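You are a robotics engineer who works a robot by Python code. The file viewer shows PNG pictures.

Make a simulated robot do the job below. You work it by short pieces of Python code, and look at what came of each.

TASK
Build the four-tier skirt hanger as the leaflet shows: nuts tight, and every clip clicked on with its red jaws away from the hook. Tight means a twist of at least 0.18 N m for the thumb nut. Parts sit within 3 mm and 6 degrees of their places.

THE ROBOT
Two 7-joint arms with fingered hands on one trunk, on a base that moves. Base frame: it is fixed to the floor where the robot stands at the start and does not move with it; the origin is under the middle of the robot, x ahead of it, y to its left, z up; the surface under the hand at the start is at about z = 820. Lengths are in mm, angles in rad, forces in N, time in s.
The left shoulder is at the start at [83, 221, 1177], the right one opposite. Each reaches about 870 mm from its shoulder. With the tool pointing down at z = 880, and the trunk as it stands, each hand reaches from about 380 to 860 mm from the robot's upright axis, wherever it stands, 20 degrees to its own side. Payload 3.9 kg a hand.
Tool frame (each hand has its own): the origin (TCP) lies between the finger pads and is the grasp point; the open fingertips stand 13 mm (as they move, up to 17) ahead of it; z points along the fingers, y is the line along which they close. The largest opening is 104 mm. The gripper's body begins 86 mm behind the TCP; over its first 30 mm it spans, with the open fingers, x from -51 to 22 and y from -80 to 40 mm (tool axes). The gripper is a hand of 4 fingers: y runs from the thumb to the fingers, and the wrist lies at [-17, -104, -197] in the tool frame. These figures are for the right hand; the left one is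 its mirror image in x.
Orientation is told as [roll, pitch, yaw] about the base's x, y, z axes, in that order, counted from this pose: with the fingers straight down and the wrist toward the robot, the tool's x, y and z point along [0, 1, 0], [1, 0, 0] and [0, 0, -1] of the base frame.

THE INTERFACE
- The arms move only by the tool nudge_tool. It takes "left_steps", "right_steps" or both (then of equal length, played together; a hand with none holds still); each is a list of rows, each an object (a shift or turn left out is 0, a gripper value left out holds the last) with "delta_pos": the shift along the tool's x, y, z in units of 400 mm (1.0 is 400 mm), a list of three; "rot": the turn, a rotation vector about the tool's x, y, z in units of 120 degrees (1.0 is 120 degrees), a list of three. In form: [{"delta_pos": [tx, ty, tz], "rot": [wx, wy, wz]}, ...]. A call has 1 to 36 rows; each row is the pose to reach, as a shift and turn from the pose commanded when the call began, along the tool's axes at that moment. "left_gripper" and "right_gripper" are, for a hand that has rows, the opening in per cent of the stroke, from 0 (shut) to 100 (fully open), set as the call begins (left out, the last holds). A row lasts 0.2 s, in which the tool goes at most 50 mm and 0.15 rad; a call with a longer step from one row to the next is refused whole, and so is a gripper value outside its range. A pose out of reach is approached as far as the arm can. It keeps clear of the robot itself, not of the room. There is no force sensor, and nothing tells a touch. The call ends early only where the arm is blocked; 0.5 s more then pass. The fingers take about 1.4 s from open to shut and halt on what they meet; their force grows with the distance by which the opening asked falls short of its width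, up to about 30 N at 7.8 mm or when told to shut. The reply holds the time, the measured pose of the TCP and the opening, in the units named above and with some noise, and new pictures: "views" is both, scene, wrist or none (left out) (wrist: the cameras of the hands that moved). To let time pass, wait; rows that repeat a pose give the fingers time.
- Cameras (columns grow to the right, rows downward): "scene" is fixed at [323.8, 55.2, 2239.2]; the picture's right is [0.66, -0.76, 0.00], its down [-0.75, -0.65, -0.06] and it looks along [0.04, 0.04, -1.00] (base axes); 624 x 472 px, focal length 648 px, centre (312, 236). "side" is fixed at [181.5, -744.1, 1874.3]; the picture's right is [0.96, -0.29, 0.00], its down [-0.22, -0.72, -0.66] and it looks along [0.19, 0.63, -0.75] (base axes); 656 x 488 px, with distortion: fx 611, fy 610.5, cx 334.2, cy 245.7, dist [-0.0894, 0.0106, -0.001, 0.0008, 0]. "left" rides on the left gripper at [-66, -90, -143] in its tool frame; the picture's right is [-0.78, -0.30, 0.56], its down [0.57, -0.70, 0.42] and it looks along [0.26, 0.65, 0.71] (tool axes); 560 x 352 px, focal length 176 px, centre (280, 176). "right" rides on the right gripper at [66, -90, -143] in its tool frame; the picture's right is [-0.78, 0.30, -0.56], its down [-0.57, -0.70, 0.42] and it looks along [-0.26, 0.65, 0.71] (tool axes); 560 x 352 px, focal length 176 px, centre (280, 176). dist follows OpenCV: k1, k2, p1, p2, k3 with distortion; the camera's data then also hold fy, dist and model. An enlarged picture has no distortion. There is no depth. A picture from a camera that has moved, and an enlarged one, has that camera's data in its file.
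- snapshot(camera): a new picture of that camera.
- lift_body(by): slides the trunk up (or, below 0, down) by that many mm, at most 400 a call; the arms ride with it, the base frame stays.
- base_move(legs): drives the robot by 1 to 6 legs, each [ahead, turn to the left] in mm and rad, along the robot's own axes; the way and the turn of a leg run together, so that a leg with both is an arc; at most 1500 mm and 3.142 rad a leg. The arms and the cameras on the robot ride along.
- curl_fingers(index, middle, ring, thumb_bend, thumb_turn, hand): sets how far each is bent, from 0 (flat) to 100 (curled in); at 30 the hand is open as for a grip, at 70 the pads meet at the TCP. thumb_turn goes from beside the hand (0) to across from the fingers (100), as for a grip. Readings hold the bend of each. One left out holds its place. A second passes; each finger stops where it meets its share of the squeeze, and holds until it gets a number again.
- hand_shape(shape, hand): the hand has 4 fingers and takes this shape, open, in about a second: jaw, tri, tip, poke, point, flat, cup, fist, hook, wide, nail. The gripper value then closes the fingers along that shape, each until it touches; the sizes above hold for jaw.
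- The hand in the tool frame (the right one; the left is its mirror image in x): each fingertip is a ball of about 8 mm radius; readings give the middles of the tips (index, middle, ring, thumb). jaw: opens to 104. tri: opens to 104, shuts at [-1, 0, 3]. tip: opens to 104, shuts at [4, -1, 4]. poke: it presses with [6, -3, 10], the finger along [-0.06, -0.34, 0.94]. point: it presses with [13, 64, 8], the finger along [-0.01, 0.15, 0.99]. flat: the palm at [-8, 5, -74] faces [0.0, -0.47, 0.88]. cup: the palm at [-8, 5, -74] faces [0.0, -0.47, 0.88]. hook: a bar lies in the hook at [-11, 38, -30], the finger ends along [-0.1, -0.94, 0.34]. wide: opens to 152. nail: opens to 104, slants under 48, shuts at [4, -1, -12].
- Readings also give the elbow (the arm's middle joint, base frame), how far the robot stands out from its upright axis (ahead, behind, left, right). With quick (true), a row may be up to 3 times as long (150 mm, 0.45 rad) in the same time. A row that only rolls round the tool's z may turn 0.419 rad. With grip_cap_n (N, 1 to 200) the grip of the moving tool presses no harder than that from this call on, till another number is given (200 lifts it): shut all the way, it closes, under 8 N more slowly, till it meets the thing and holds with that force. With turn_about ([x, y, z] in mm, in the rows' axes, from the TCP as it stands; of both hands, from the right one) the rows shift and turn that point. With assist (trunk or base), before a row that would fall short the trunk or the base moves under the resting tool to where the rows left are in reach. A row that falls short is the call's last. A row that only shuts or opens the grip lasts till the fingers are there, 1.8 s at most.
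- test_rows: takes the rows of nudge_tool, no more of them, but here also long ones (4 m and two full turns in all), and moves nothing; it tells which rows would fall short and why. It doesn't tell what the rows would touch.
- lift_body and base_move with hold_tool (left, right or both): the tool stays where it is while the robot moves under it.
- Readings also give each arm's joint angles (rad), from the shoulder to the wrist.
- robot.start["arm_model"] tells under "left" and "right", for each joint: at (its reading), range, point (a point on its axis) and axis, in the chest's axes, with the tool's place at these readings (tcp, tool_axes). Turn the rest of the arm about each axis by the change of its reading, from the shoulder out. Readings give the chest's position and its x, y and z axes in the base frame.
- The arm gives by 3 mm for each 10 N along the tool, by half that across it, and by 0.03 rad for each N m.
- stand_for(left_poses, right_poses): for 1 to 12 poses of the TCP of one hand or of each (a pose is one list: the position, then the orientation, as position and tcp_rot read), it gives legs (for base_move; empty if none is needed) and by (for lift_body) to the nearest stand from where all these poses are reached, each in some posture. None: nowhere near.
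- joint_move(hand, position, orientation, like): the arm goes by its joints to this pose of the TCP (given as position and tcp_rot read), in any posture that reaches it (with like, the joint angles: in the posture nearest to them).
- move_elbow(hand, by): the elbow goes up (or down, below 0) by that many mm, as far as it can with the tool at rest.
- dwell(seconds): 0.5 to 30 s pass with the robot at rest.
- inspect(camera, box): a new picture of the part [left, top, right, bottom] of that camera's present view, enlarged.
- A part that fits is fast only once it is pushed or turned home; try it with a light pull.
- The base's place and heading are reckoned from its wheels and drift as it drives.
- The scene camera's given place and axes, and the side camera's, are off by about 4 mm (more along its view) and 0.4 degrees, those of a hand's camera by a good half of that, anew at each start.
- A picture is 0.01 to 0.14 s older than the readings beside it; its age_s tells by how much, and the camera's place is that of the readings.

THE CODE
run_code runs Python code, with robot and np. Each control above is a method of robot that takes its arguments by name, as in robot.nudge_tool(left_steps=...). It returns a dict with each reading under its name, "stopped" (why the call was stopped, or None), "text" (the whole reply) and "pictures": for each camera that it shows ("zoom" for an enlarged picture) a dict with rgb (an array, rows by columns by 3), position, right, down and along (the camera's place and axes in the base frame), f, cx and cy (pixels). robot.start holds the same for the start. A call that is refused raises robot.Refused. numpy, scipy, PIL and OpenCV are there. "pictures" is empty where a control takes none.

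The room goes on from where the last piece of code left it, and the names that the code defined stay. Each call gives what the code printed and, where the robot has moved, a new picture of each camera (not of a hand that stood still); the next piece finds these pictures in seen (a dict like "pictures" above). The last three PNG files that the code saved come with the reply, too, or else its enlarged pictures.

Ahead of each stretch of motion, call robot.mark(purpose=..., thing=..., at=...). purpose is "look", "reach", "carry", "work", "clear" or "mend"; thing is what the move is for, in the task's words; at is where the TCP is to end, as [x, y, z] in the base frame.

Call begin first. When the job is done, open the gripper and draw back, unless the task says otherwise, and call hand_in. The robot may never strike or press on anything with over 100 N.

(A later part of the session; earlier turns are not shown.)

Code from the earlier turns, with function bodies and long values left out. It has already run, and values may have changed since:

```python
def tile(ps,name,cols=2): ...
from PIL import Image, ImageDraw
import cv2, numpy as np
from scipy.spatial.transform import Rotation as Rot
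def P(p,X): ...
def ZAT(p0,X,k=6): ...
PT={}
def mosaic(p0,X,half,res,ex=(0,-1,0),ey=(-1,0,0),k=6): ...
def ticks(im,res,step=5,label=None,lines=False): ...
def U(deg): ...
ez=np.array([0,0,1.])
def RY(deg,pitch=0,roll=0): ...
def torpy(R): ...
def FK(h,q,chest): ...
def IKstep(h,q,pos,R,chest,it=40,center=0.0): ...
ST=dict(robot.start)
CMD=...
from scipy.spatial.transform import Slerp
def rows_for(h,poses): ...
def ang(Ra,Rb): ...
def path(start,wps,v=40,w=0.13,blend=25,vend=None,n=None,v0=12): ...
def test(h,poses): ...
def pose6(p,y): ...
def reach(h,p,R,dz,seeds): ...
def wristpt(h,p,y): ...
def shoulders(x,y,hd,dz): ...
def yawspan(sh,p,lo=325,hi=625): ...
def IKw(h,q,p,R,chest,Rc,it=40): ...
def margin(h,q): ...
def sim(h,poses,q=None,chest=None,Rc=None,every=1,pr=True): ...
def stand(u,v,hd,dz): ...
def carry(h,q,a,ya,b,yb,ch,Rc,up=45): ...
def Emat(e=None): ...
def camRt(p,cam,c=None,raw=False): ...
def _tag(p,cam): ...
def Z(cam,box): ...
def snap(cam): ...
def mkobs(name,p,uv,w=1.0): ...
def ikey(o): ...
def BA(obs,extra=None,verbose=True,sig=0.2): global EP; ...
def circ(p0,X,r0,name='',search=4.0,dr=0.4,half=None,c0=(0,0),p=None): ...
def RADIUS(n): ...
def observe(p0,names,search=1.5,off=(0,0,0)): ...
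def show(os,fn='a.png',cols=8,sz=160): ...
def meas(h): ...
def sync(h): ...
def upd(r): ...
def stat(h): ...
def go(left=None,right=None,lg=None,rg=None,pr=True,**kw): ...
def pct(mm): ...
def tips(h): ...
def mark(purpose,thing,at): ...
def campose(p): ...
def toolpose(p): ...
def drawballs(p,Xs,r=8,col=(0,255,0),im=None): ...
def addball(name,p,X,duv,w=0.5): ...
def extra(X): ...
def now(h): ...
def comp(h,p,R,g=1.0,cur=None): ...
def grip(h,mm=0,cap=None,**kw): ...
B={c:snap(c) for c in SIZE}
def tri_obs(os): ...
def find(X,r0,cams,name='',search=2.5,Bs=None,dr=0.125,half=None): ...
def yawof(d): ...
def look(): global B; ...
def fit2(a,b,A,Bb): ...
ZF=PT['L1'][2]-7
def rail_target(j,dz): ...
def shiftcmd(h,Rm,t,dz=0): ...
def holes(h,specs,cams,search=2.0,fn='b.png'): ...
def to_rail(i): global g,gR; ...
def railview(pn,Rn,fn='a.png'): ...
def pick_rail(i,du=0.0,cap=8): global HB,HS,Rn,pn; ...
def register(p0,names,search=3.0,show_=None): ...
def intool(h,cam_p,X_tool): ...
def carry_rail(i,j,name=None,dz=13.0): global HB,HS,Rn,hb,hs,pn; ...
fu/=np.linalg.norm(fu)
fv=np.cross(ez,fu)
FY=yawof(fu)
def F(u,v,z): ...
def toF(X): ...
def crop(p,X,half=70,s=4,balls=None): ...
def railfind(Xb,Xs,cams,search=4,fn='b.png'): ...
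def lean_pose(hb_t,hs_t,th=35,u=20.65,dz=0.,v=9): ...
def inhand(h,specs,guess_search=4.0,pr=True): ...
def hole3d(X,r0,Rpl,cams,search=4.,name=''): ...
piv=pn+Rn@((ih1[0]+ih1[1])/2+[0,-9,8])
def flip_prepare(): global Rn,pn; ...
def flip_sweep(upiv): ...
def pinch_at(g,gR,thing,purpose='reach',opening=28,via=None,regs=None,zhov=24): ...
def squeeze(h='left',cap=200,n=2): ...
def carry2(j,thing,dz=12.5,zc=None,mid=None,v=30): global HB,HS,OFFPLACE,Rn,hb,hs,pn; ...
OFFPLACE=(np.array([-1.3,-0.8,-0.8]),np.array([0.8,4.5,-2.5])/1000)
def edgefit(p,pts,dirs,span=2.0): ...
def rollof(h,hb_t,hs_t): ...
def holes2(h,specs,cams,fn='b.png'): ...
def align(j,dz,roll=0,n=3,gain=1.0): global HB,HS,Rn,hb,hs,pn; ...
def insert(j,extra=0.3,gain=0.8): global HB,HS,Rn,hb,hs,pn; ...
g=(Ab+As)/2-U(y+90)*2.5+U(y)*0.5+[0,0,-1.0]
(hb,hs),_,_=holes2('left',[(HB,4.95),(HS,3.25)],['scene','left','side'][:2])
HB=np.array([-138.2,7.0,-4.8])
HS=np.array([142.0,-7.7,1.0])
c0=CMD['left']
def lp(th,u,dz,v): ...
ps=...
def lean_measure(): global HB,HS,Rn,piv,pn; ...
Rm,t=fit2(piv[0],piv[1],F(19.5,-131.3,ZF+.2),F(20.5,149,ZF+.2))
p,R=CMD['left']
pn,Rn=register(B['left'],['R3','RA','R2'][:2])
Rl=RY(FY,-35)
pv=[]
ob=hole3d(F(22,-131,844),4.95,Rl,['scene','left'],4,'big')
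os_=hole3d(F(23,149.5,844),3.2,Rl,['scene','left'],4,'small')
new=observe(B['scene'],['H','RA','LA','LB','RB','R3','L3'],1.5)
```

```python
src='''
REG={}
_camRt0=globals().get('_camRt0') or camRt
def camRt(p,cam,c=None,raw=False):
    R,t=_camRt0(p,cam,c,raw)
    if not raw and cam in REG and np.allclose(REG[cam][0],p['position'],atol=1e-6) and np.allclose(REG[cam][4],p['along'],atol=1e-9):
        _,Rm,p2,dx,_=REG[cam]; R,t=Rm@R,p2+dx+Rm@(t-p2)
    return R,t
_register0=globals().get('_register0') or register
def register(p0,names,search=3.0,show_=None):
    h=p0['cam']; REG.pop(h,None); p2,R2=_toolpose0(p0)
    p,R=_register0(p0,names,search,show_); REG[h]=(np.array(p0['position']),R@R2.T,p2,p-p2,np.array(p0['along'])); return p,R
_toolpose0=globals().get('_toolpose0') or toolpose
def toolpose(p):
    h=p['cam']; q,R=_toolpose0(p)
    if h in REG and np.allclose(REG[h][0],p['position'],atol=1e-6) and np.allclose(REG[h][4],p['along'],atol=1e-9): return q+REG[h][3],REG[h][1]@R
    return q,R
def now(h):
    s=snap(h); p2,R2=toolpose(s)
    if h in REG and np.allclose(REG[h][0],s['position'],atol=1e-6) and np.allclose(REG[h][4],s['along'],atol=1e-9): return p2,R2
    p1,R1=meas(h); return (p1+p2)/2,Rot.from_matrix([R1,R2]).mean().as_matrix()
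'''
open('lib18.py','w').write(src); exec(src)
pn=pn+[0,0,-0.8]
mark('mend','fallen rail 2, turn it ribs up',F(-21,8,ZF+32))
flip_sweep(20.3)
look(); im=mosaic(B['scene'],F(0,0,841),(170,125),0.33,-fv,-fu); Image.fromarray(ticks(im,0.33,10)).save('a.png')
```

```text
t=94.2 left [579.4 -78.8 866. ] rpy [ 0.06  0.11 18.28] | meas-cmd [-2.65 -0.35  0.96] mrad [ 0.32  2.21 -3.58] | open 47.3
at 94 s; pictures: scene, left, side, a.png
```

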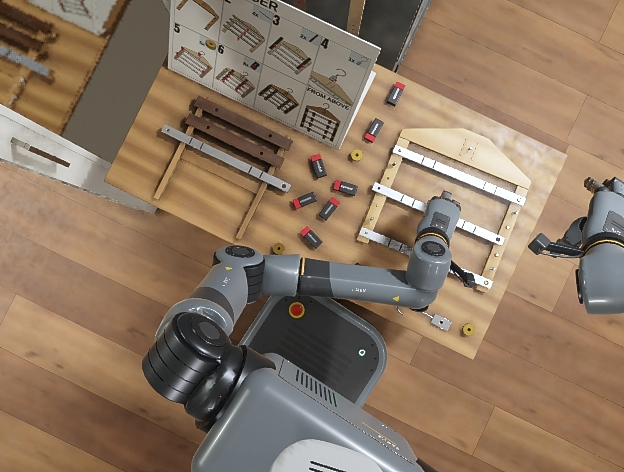

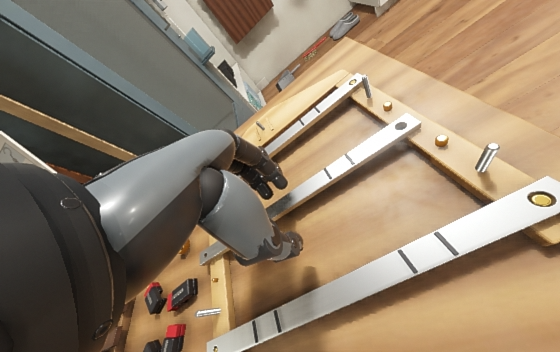

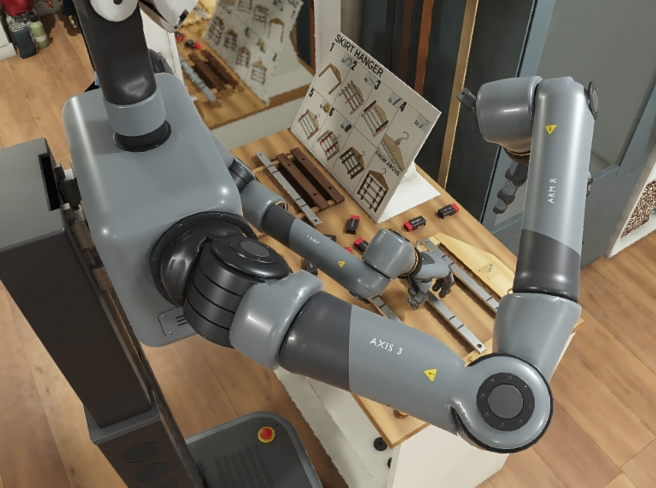

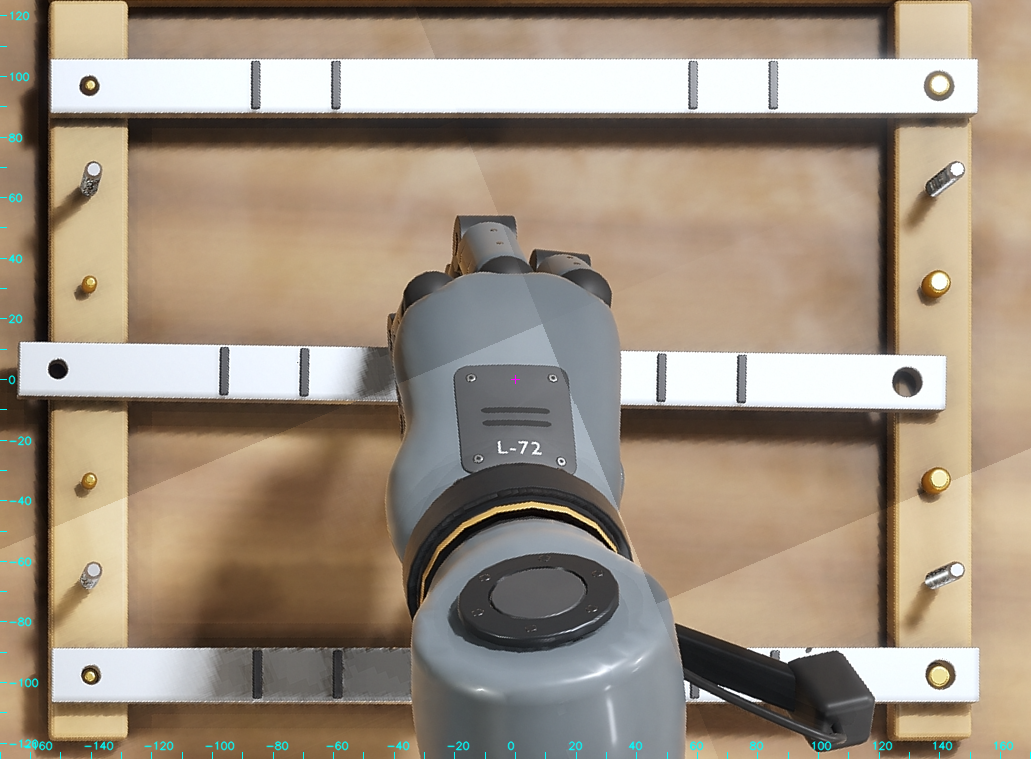

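```python
def grab_measure(Xb,Xs,regs,rb=4.95,rs=3.25):
    global pn,Rn,HB,HS,hb,hs
    look(); pn,Rn=register(B['left'],regs); print('tcp-g',pn-g)
    a,b=[find(X,r,['scene'],'',9)[0]['Y'] for X,r in((Xb,rb),(Xs,rs))]
    (hb,hs),pn,Rn=holes2('left',[(Rn.T@(a-pn),rb),(Rn.T@(b-pn),rs)],['scene','left'])
    HB=Rn.T@(hb-pn); HS=Rn.T@(hs-pn); print(HB,HS,np.linalg.norm(hb-hs))
def hover_measure(j,regs):
    global pn,Rn,HB,HS,hb,hs
    look(); pn,Rn=register(B['left'],regs)
    (hb,hs),pn,Rn=holes2('left',[(HB,4.95),(HS,3.25)],['scene','left'])
    HB=Rn.T@(hb-pn); HS=Rn.T@(hs-pn); print(HB,HS,'err big',toF(hb)-toF(PT['R%d'%j]),'small',toF(hs)-toF(PT['L%d'%j]),'roll',rollof('left',HB,HS)[0])
def carry2(j,thing,dz=12.5,zc=None,mid=None,v=30):
    tp,tR=rail_target(j,dz); tp=tp-OFFPLACE[0]; tR=Rot.from_rotvec(-OFFPLACE[1]).as_matrix()@tR
    c0=CMD['left']; zc=zc or 884
    w=[(np.r_[c0[0][:2],zc],c0[1])]+([(np.r_[mid,zc],Rot.from_matrix([c0[1],tR]).mean().as_matrix())] if mid is not None else [])+[(np.r_[tp[:2],zc],tR),(tp,tR)]
    ps=path(c0,w,v=v,blend=12 if zc>870 else 4,vend=4,v0=5)
    print(len(ps),test('left',ps)['text'].split('\n')[0])
    mark('carry',thing,tp-[0,0,dz]); go(left=ps); print(ST['left_fingertips'])
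Ab,As=railfind(F(-0.5,-129.5,840.8),F(3.4,151,840.8),(['scene'],['scene']))
y=yawof(As-Ab)-90; g=(Ab+As)/2+U(y)*0.3+[0,0,-1.6]; gR=RY(y)
pinch_at(g,gR,'rail 2')
squeeze(n=4); grab_measure(Ab,As,['RA','R2','R3','L2'])
if abs(np.linalg.norm(hb-hs)-280.3)<1.2 and -3.5<(HB[2]+HS[2])/2<0.5:
    OFFPLACE=(np.array([-1.5,-0.7,-0.3]),np.array([0.,3,-2.5])/1000)
    carry2(2,'rail 2',12,zc=854,v=14); hover_measure(2,['RA','R3','L3'])
```

```text
F [  -0.88 -129.37  840.8 ] [0] [19] scene at guess z [  -0.88 -129.37  840.8 ]
  F [  3.43 150.95 840.8 ] [0] [20] scene at guess z [  3.43 150.95 840.8 ]
  length 280.355625442684
t=95.4 left [599.7 -68.4 838.2] rpy [ 0.    0.11 17.88] | meas-cmd [-2.07  0.33 -0.32] mrad [-0.14  3.43  1.63] | open 27.3
[[-9.1, 19.4, 3.1], [10.4, 20.0, 2.9], [30.3, -6.8, -53.9], [-0.3, -19.5, 1.8]] [ 0.06  0.68 -0.57]
t=97.1 left [599.9 -68.3 838.1] rpy [-0.11  0.11 17.88] | meas-cmd [-1.87  0.43 -0.42] mrad [-2.04  2.82  1.63] | open 10.7
[[-7.9, 13.1, 3.8], [10.6, 12.6, 2.7], [29.2, -7.0, -61.0], [1.1, -15.0, 1.8]]
 reg [-0.78 -0.47  1.15] [-2.02  0.39  0.43] res [0.46 0.2  0.34 0.18]
tcp-g [-0.22  0.2   0.92]
 hole [  -1.84 -128.86  840.59] [0.04 0.04] [17, 18]
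 hole [  3.74 151.66 841.47] [0.41 0.41] [20, 13]
[-139.93   -1.81   -0.62] [140.63   0.85  -1.19] 280.57154698248684
5 every row is in reach
t=98.6 left [634.1 -68.8 850.9] rpy [-0.29  0.06 19.31] | meas-cmd [-0.71  0.3  -1.26] mrad [-2.75  1.8   1.07] | open 10.7
[[-7.9, 13.1, 3.8], [10.6, 12.6, 2.7], [29.8, -5.4, -64.3], [1.1, -15.0, 1.8]]
 reg [1.31 0.36 0.76] [ 0.86  0.47 -3.3 ] res [0.19 0.04 0.31]
 hole [  31.13 -139.23  852.33] [0.05 0.05] [16, 16]
 hole [ 32.82 141.13 853.04] [0.04 0.04] [18, 13]
[-139.23   -3.44   -0.32] [141.08   1.53  -2.22] err big [-1.62  1.07 12.61] small [ 0.46  0.91 13.27] roll -2.7977168138848127
at 99 s; pictures: scene, left, side, b.png
```

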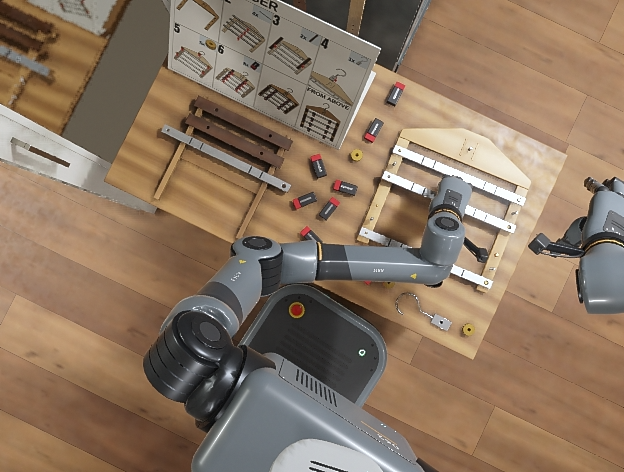

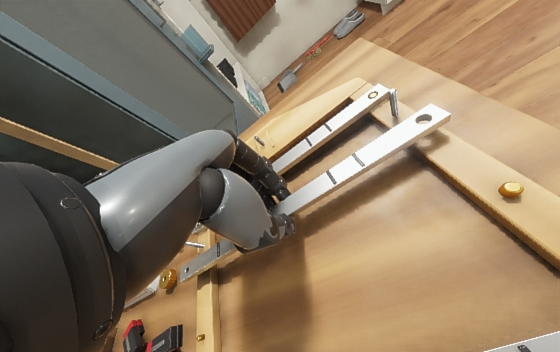

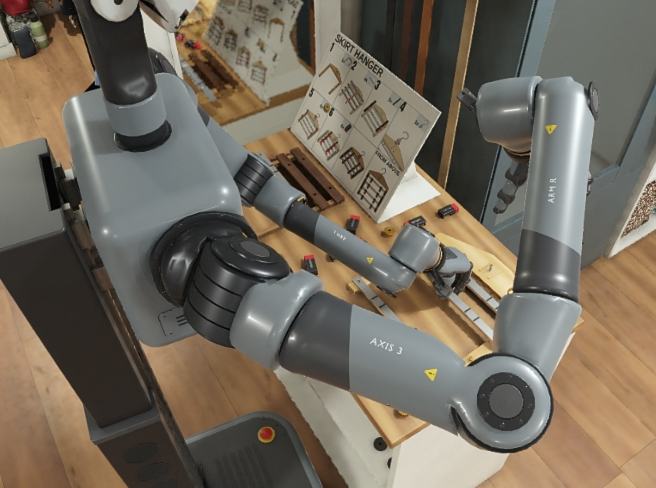

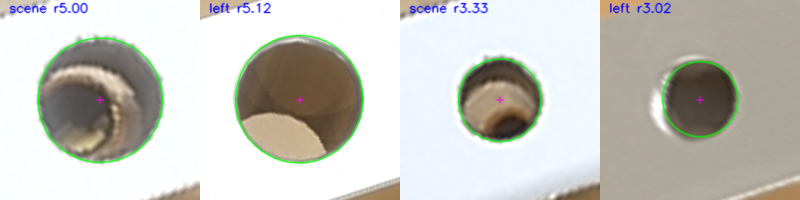

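```python
def insert(j,regs,extra=0.2,gain=0.9):
    zz=(hb[2]+hs[2])/2; tb,ts=np.r_[PT['R%d'%j][:2],zz],np.r_[PT['L%d'%j][:2],zz]
    Rm,t=fit2(hb,hs,tb,ts); c=(hb+hs)/2
    Rm=Rot.from_rotvec(Rot.from_matrix(Rm).as_rotvec()*gain).as_matrix(); t=c+gain*((tb+ts)/2-c)-Rm@c
    p,R=shiftcmd('left',Rm,t); D=zz-(ZF+8)
    go(left=[(p+[0,0,h-D],R) for h in(min(D-0.5,10),7.5,5,2.2,-extra)])
    hover_measure(j,regs); tile([ZAT(B['left'],hb),ZAT(B['left'],hs)],'a.png')
insert(2,['RA','R3','L3'])
```

```text
t=99.8 left [634.9 -70.8 845.1] rpy [-0.52 -0.17 19.25] | meas-cmd [-0.69 -1.04  5.05] mrad [-3.05 -2.59 -6.6 ] | open 9.9
 reg [-0.52 -1.29  1.3 ] [-0.6   0.73  0.37] res [0.32 0.49 0.27]
 hole [  35.16 -140.84  847.4 ] [0.11 0.11] [14, 17]
 hole [ 29.86 139.64 848.61] [0.38 0.38] [19, 13]
[-140.16   -0.02    0.28] [140.35  -1.06  -3.01] err big [ 2.41 -0.54  7.68] small [-2.5  -0.57  8.85] roll -2.4946226306880424
at 100 s; pictures: scene, left, side, b.png, a.png
```

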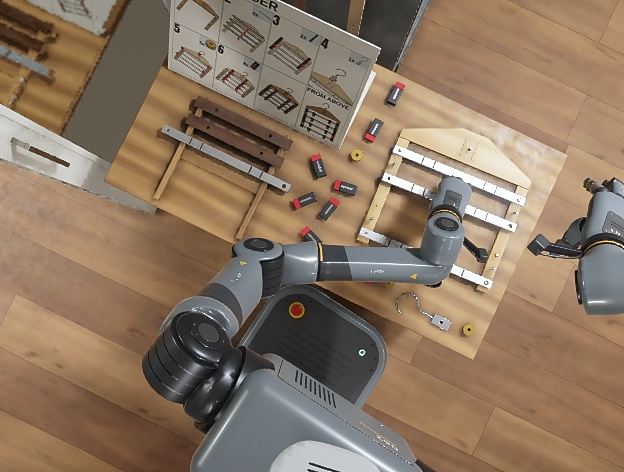

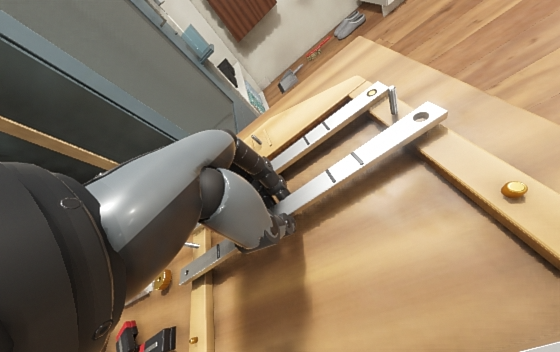

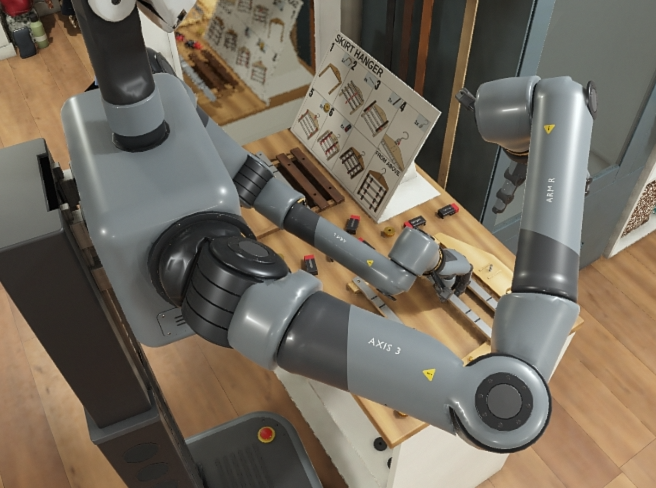

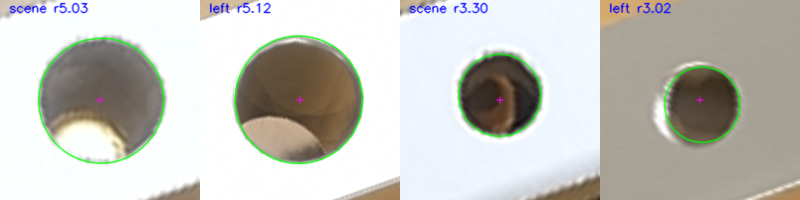

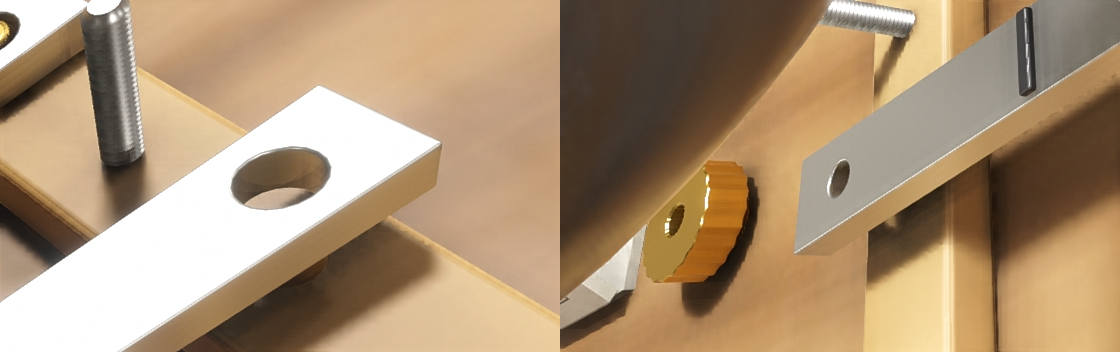

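```python
mark('mend','rail 2, missed the pins',CMD['left'][0])
p,R=CMD['left']; R2=Rot.from_rotvec([0,0,-0.006]).as_matrix()@R
go(left=[(p+[0,0,4],R),(p+[0,0,7],R),(p+[0,0,8.5]+fv*0.3,R2),(p+[0,0,8.5]+fv*0.4,R2)]); print(ST['left_fingertips'])
hover_measure(2,['RA','R3','L3'])
```

```text
t=100.9 left [634.2 -69.9 847.4] rpy [-0.4   0.11 19.25] | meas-cmd [-1.26 -0.52 -1.15] mrad [-2.82  2.8  -0.59] | open 9.8
[[-7.9, 13.1, 3.8], [10.3, 12.4, 4.3], [29.8, -5.4, -64.3], [0.1, -14.9, 2.2]]
 reg [-0.47 -1.14  0.85] [-1.45  0.94  0.36] res [0.29 0.45 0.27]
 hole [  35.01 -140.47  850.06] [0.1 0.1] [14, 16]
 hole [ 29.09 139.98 849.28] [0.38 0.38] [19, 12]
[-140.26    0.24   -0.43] [140.25  -1.39  -1.02] err big [ 2.26 -0.17 10.34] small [-3.28 -0.23  9.51] roll -1.9940273433935618
at 101 s; pictures: scene, side, b.png
```

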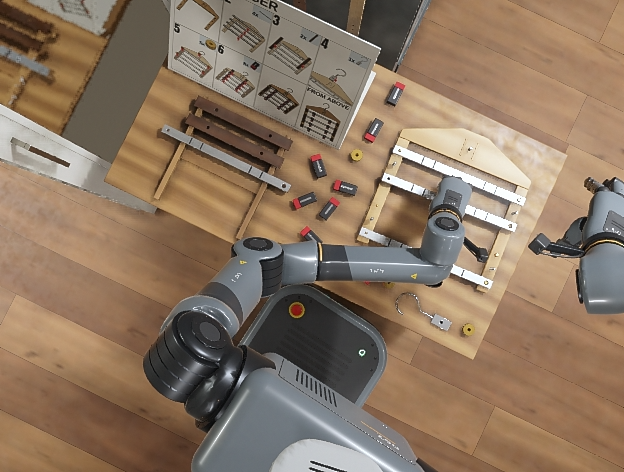

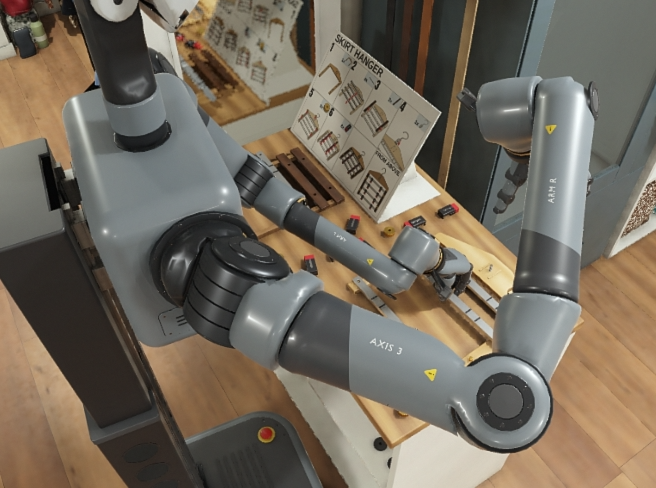

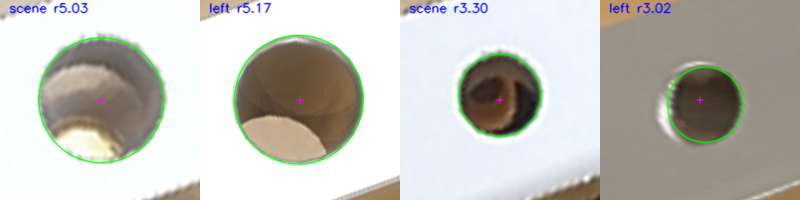

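```python
def align(j,dz,regs,n=4,gain=0.9,roll=0,hold=1):
    tb,ts=np.r_[PT['R%d'%j][:2],ZF+8+dz],np.r_[PT['L%d'%j][:2],ZF+8+dz]
    Rm,t=fit2(hb,hs,tb,ts); c=(tb+ts)/2
    Rm=Rot.from_rotvec(fv*np.radians(roll)).as_matrix()@Rot.from_rotvec(Rot.from_matrix(Rm).as_rotvec()*gain).as_matrix(); t=c-Rm@(hb+hs)/2
    p1,R1=shiftcmd('left',Rm,t); p0,R0_=CMD['left']; sl=Slerp([0,1],Rot.from_matrix([R0_,R1]))
    ss=[0.5-0.5*np.cos(np.pi*(k+1)/n) for k in range(n)]
    go(left=[(p0+s*(p1-p0),sl(min(s,1)).as_matrix()) for s in ss])
    hover_measure(j,regs)
mark('carry','rail 2',(PT['L2']+PT['R2'])/2)
align(2,8.6,['RA','R3','L3'],5)
```

```text
t=101.9 left [633.8 -69.4 847. ] rpy [-0.17  0.11 18.33] | meas-cmd [-2.09 -0.31 -1.25] mrad [-1.36  3.32  1.19] | open 9.8
 reg [-1.04  0.59  0.85] [-0.28  1.07  2.2 ] res [0.16 0.38 0.3 ]
 hole [  32.99 -140.27  848.99] [0.02 0.02] [14, 16]
 hole [ 32.04 140.27 848.63] [0.38 0.38] [19, 13]
[-140.03    0.07   -0.69] [140.5   -1.29  -0.92] err big [0.24 0.03 9.26] small [-0.32  0.05  8.87] roll -2.2430721824770763
at 102 s; pictures: scene, side, b.png
```

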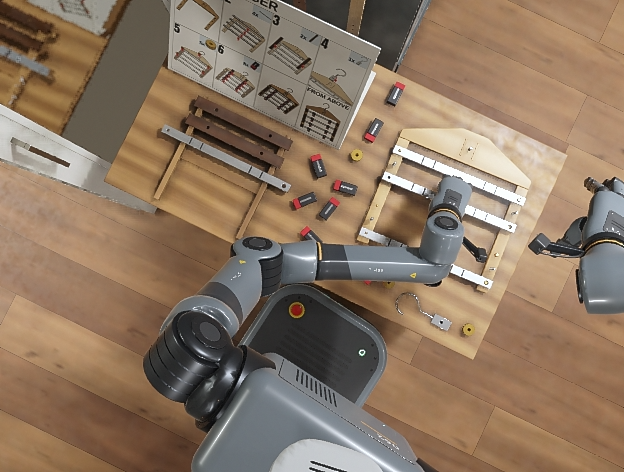

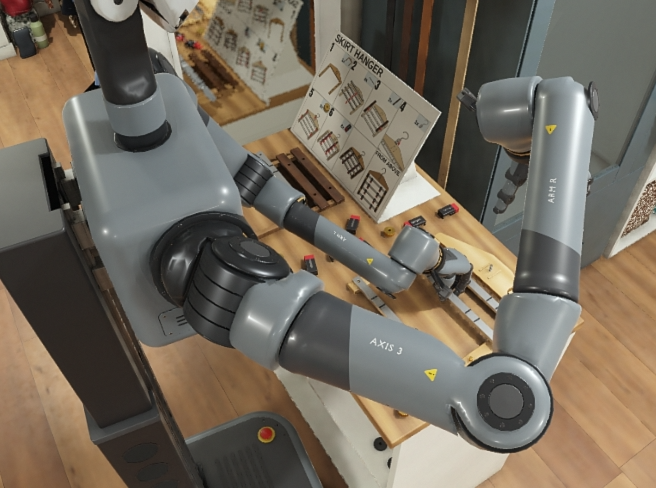

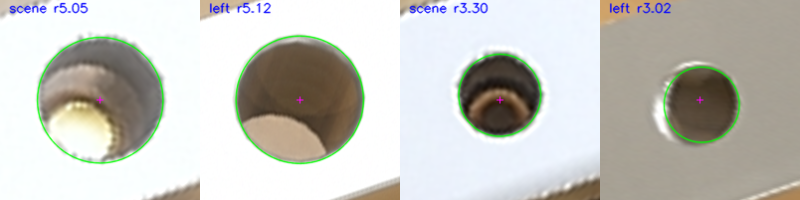

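```python
p,R=CMD['left']; D=(hb[2]+hs[2])/2-(ZF+8)
go(left=[(p+fu*0.2+[0,0,-z],R) for z in(2,5,D+0.2)])
hover_measure(2,['RA','R3','L3']); tile([ZAT(B['left'],hb),ZAT(B['left'],hs)],'a.png')
```

```text
t=102.9 left [633.  -68.9 838.9] rpy [-0.17  0.11 18.33] | meas-cmd [-3.08  0.12 -1.11] mrad [-1.36  3.32  1.19] | open 9.8
 reg [ 0.44 -1.17 -0.02] [0.63 0.55 1.07] res [0.23 0.52 0.16]
 hole [  33.26 -139.83  839.79] [0.06 0.06] [16, 18]
 hole [ 32.3  140.98 841.48] [0.42 0.42] [19, 12]
[-140.5     0.26    0.77] [140.3   -1.12  -1.84] err big [0.51 0.47 0.06] small [-0.07  0.77  1.71] roll -1.7509964376876563
at 103 s; pictures: scene, left, side, b.png, a.png
```

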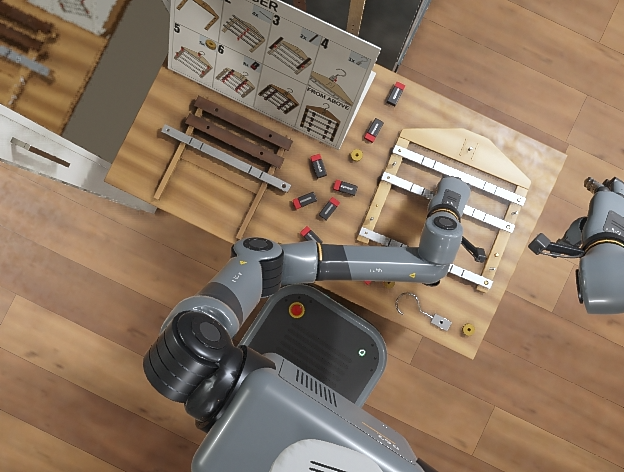

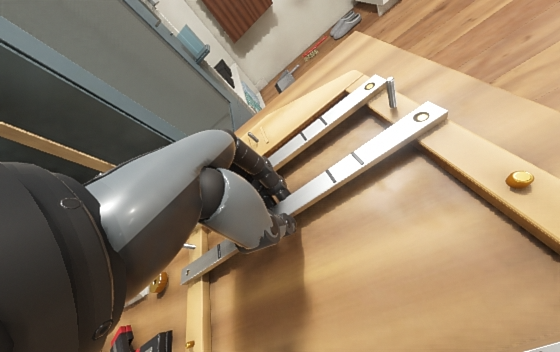

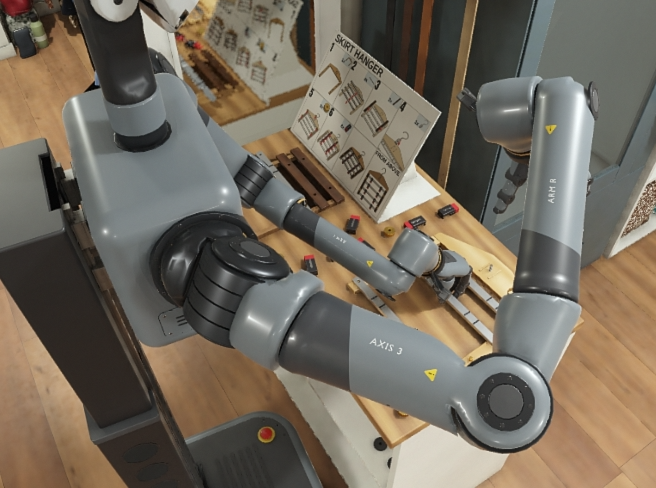

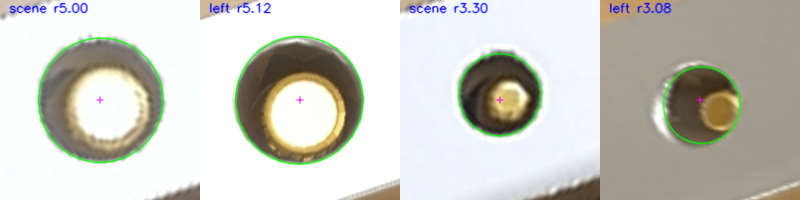

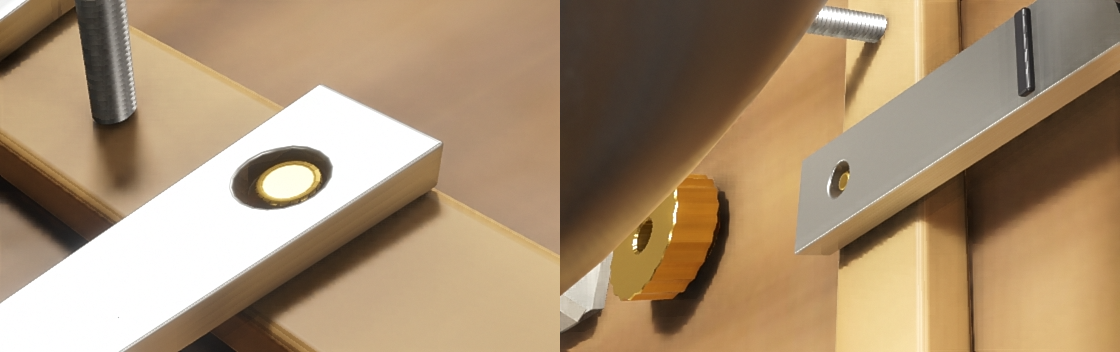

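```python
Cb,Cs=railfind(PT['rb4'],PT['rs4'],(['scene'],['scene']),search=2.5); print(Cb-PT['rb4'],Cs-PT['rs4'])
new=observe(B['scene'],['s1a','s1b','s2a','s2b'],2.5); print([(o['name'],o['Y']-PT[o['name']]) for o in new])
y=yawof(Cs-Cb)-90; g=(Cb+Cs)/2-U(y)*0.6+[0,0,3.2]; gR=RY(y)
c0=CMD['left']; hov=g+[0.8,0.3,20]
ps=[c0,c0]+path(c0,[(np.r_[c0[0][:2],890],c0[1]),(np.r_[(c0[0][:2]+g[:2])/2+[-10,-10],892],RY(17)),(np.r_[hov[:2],888],gR),(hov,gR)],blend=22,vend=8,v0=8)
print(test('left',ps)['text'].split('\n')[0])
mark('reach','rail 4',g); go(left=ps,lg=pct(22.5)); print(ST['left_fingertips'])
look(); pn,Rn=register(B['left'],['rb4','s1b','s2b','N1','C6']); print(pn-g)
```

```text
F [-71.37 343.48 842.02] [0] [17] scene at guess z [-71.37 343.48 842.02]
  F [-55.64 623.24 842.01] [0] [16] scene at guess z [-55.64 623.24 842.01]
  length 280.1976262346756
[-0.02  0.06  0.  ] [ 0.06 -0.14  0.  ]
[('s1a', array([-0.02, -0.06,  0.  ])), ('s1b', array([-0.02,  0.02,  0.  ])), ('s2a', array([-0.06, -0.1 ,  0.  ])), ('s2b', array([ 0.02, -0.02,  0.  ]))]
every row is in reach
t=108.0 left [387.3 358.6 863.7] rpy [-0.11  0.17 15.07] | meas-cmd [-1.31  0.07 -1.52] mrad [-2.72  2.37 -3.41] | open 22.6
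[[-7.6, 18.6, 4.0], [11.3, 19.4, 3.3], [29.9, -7.1, -54.1], [-0.4, -20.1, 3.0]]
 reg [-1.92 -0.13 -0.57] [-0.97  0.56 -0.31] res [0.05 0.04 0.03 0.15 0.09]
[-0.5   0.97 18.27]
at 108 s; pictures: scene, left, side, b.png
```

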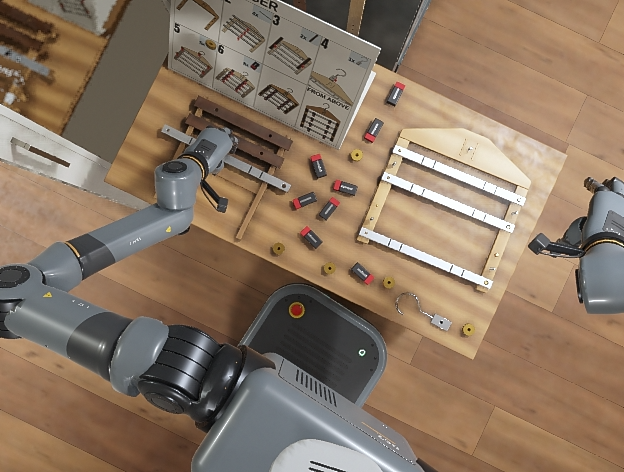

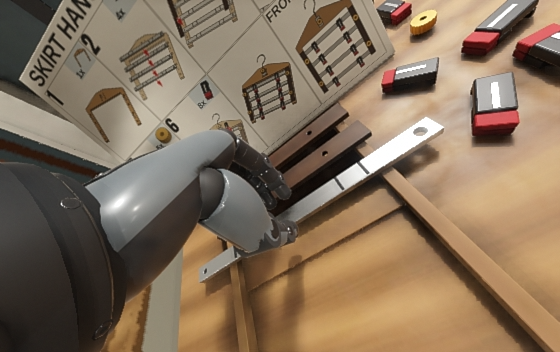

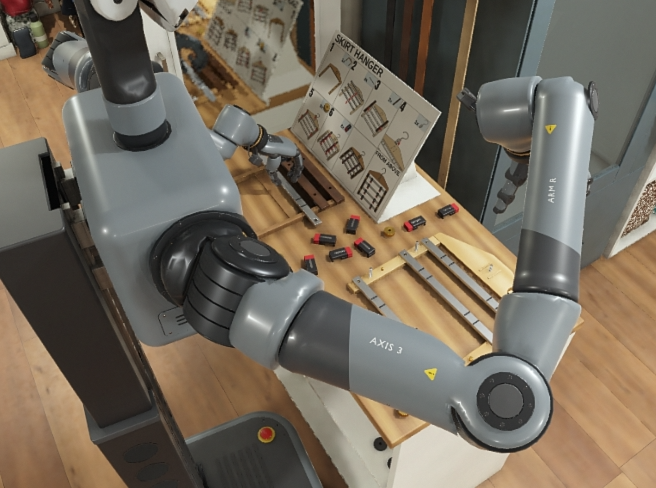

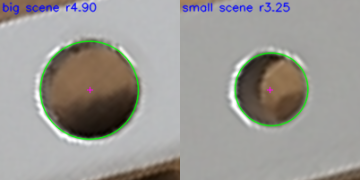

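```python
ru=U(y); rv=U(y+90); X=(Cb+Cs)/2; X[2]=824
tile([ticks(mosaic(B[c],X-rv*50,(70,55),0.2,-rv,-ru),0.2,5,c+' z=824') for c in('scene','left','side')]+[ZAT(B['left'],X-rv*90-ru*20)],'a.png',2)
```

```text
at 108 s; pictures: a.png
```

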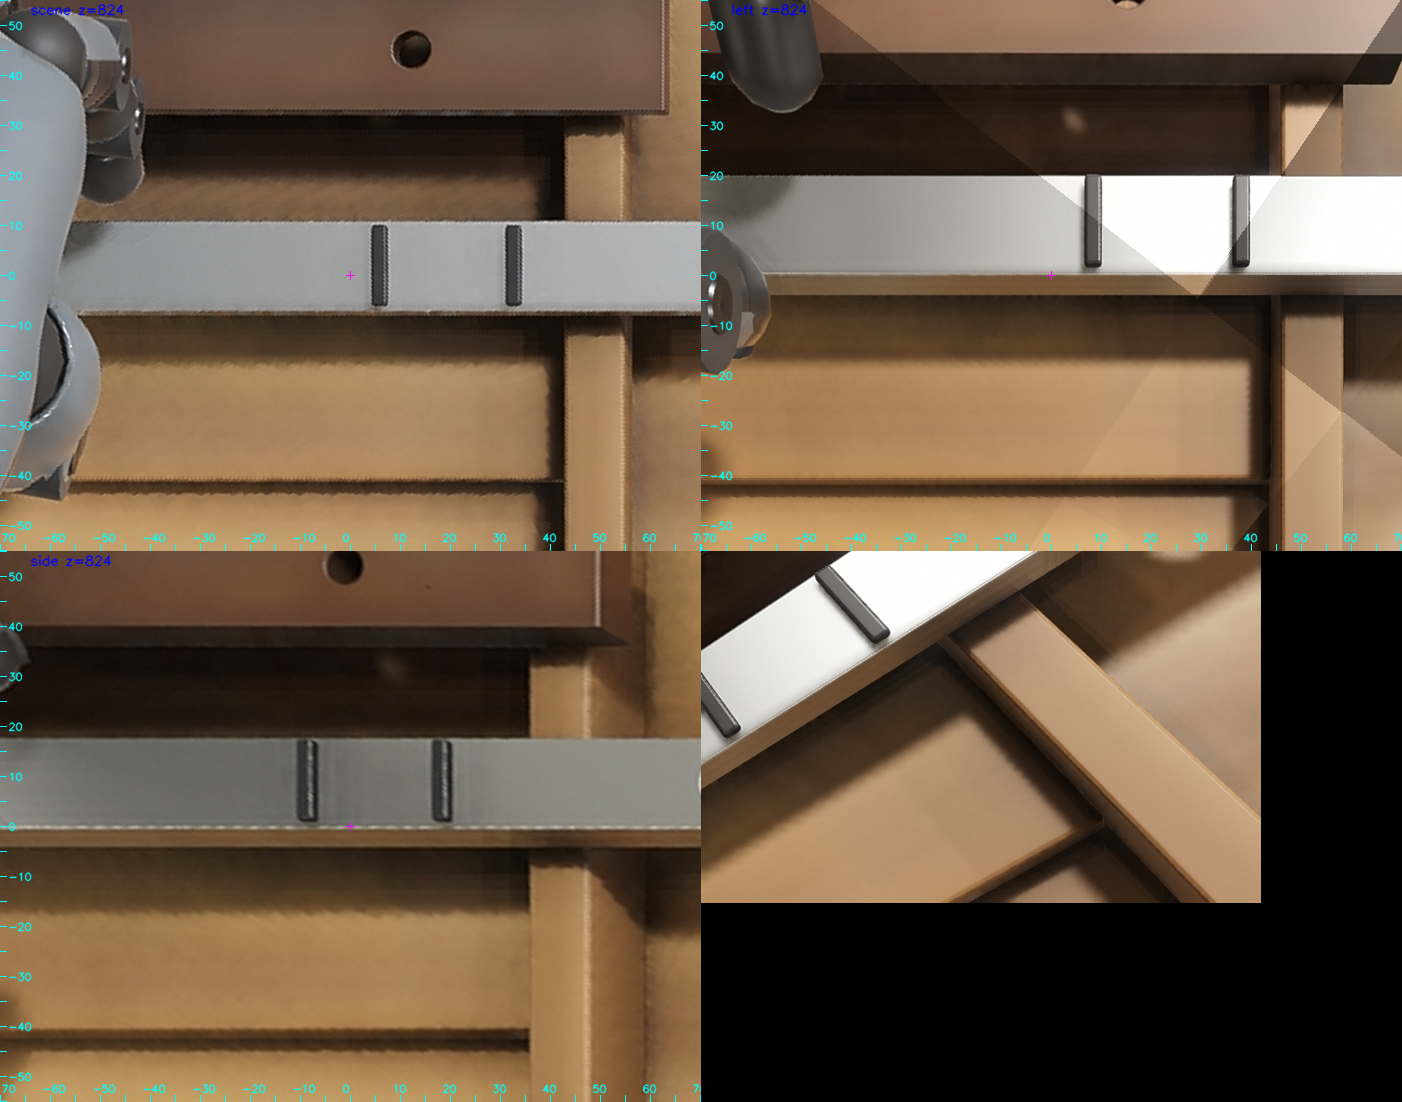

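```python
def draw_and_pinch(g,gR,back,zdeep,thing):
    tg=comp('left',g,gR,0.9,cur=(pn,Rn)); p,R=tg; u=gR[:,1]; dz=zdeep-g[2]
    mark('reach',thing,g-u*back+[0,0,dz])
    go(left=[(p+[0,0,9],R),(p+[0,0,2],R),(p-u*1.5,R),(p-u*back*0.45+ez*dz*0.15,R),(p-u*back*0.85+ez*dz*0.6,R),(p-u*back+ez*dz,R),(p-u*(back-2)+ez*dz,R)])
    print(ST['left_fingertips'],now('left')[0]-g)
    squeeze(n=4)
draw_and_pinch(g,gR,14,840.3,'rail 4')
grab_measure(Cb-ru*11,Cs-ru*11,['s1b','s2b','N1','C6']); print(rollof('left',HB,HS)); railview(*toolpose(B['left']))
```

```text
t=109.7 left [375.2 355.6 839.8] rpy [-0.11  0.23 15.47] | meas-cmd [-2.2   1.13 -2.06] mrad [-4.73  4.6  -0.59] | open 22.7
[[-7.6, 18.6, 4.0], [11.3, 19.4, 3.3], [29.9, -7.1, -54.1], [-0.4, -20.1, 3.0]] [-12.54  -3.7   -5.14]
t=111.2 left [375.5 355.6 840. ] rpy [-0.17  0.11 15.47] | meas-cmd [-1.9   1.13 -1.86] mrad [-5.16  2.4  -0.59] | open 11.6
[[-7.9, 14.9, 3.4], [10.8, 12.9, 3.8], [30.2, -6.6, -60.1], [0.9, -14.9, 2.4]]
 reg [-0.29  1.4  -0.13] [-0.93  0.39  0.14] res [0.02 0.07 0.03]
tcp-g [-12.48  -3.47  -4.82]
 hole [-78.86 343.89 842.36] [0.09 0.09] [17, 18]
 hole [-77.24 624.15 842.04] [0.22 0.22] [16, 13]
[-140.08    5.54   -1.64] [139.88  -7.55  -1.96] 280.26222175629056
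(np.float64(-5.55384929714886), (np.float64(-0.3999999999999986), np.float64(0.7500000000000027), np.float64(0.29999999999999005)))
at 111 s; pictures: scene, left, side, b.png, a.png
```

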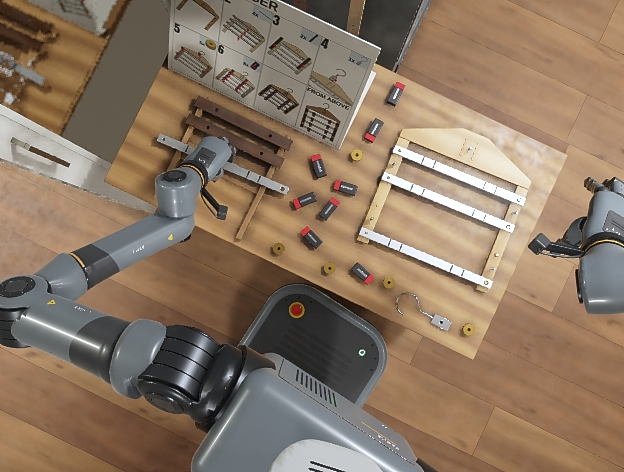

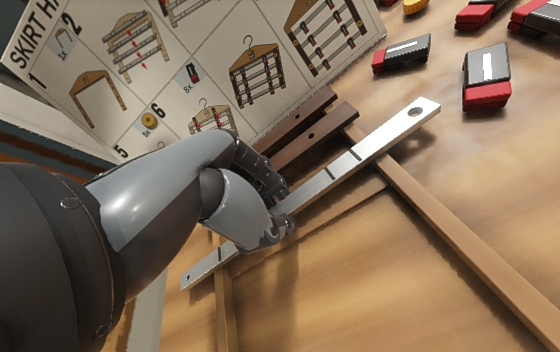

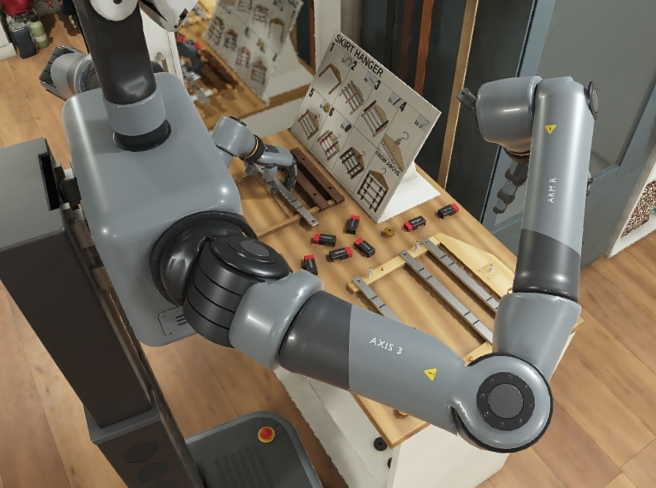

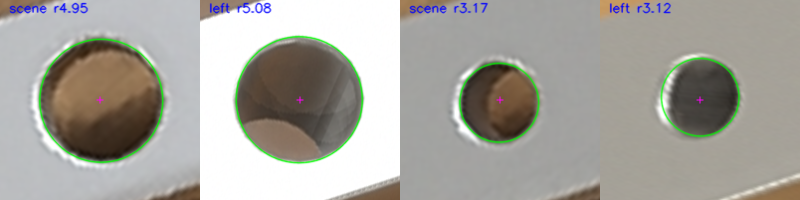

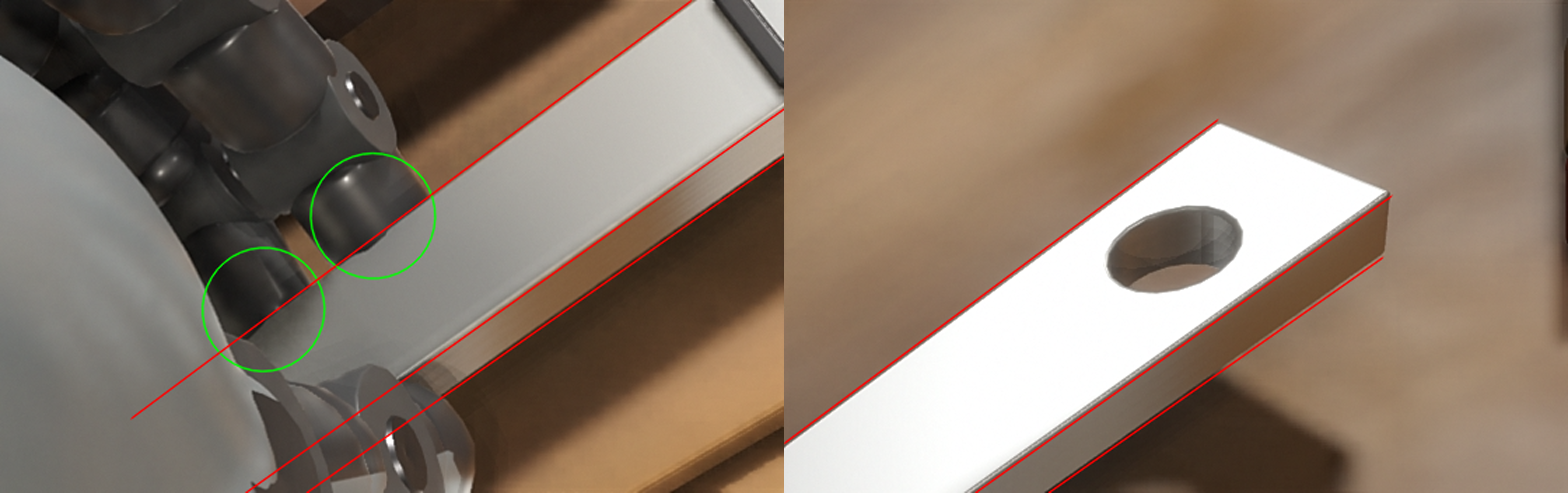

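```python
mark('carry','rail 4',(PT['L3']+PT['R3'])/2)
p,R=CMD['left']; go(left=[(p+[0,0,z],R) for z in(1,2.5,4.5,6.5,8)]); print(ST['left_fingertips'])
look(); pn,Rn=register(B['left'],['s1b','s2b','N1','C6'])
(hb,hs),pn,Rn=holes2('left',[(HB,4.95),(HS,3.25)],['scene','left']); HB=Rn.T@(hb-pn); HS=Rn.T@(hs-pn); print(HB,HS,rollof('left',HB,HS)); railview(*toolpose(B['left']))
```

```text
t=112.5 left [374.9 354.2 848.9] rpy [-0.11  0.23 15.47] | meas-cmd [-2.5  -0.27 -0.96] mrad [-4.73  4.6  -0.59] | open 11.7
[[-8.2, 12.7, 3.5], [10.8, 12.9, 3.8], [30.4, -4.5, -64.2], [0.9, -14.9, 2.4]]
 reg [-0.54  0.52 -0.05] [-0.97  0.29 -0.11] res [0.02 0.07 0.04 0.05]
 hole [-79.58 344.12 846.94] [0.08 0.08] [16, 17]
 hole [-76.29 624.22 854.95] [0.2 0.2] [15, 14]
[-140.19    4.7     2.52] [139.69  -6.73  -5.82] (np.float64(-5.404770121738558), (np.float64(-0.3999999999999986), np.float64(0.7000000000000024), np.float64(0.29999999999999005)))
at 113 s; pictures: scene, left, side, b.png, a.png
```

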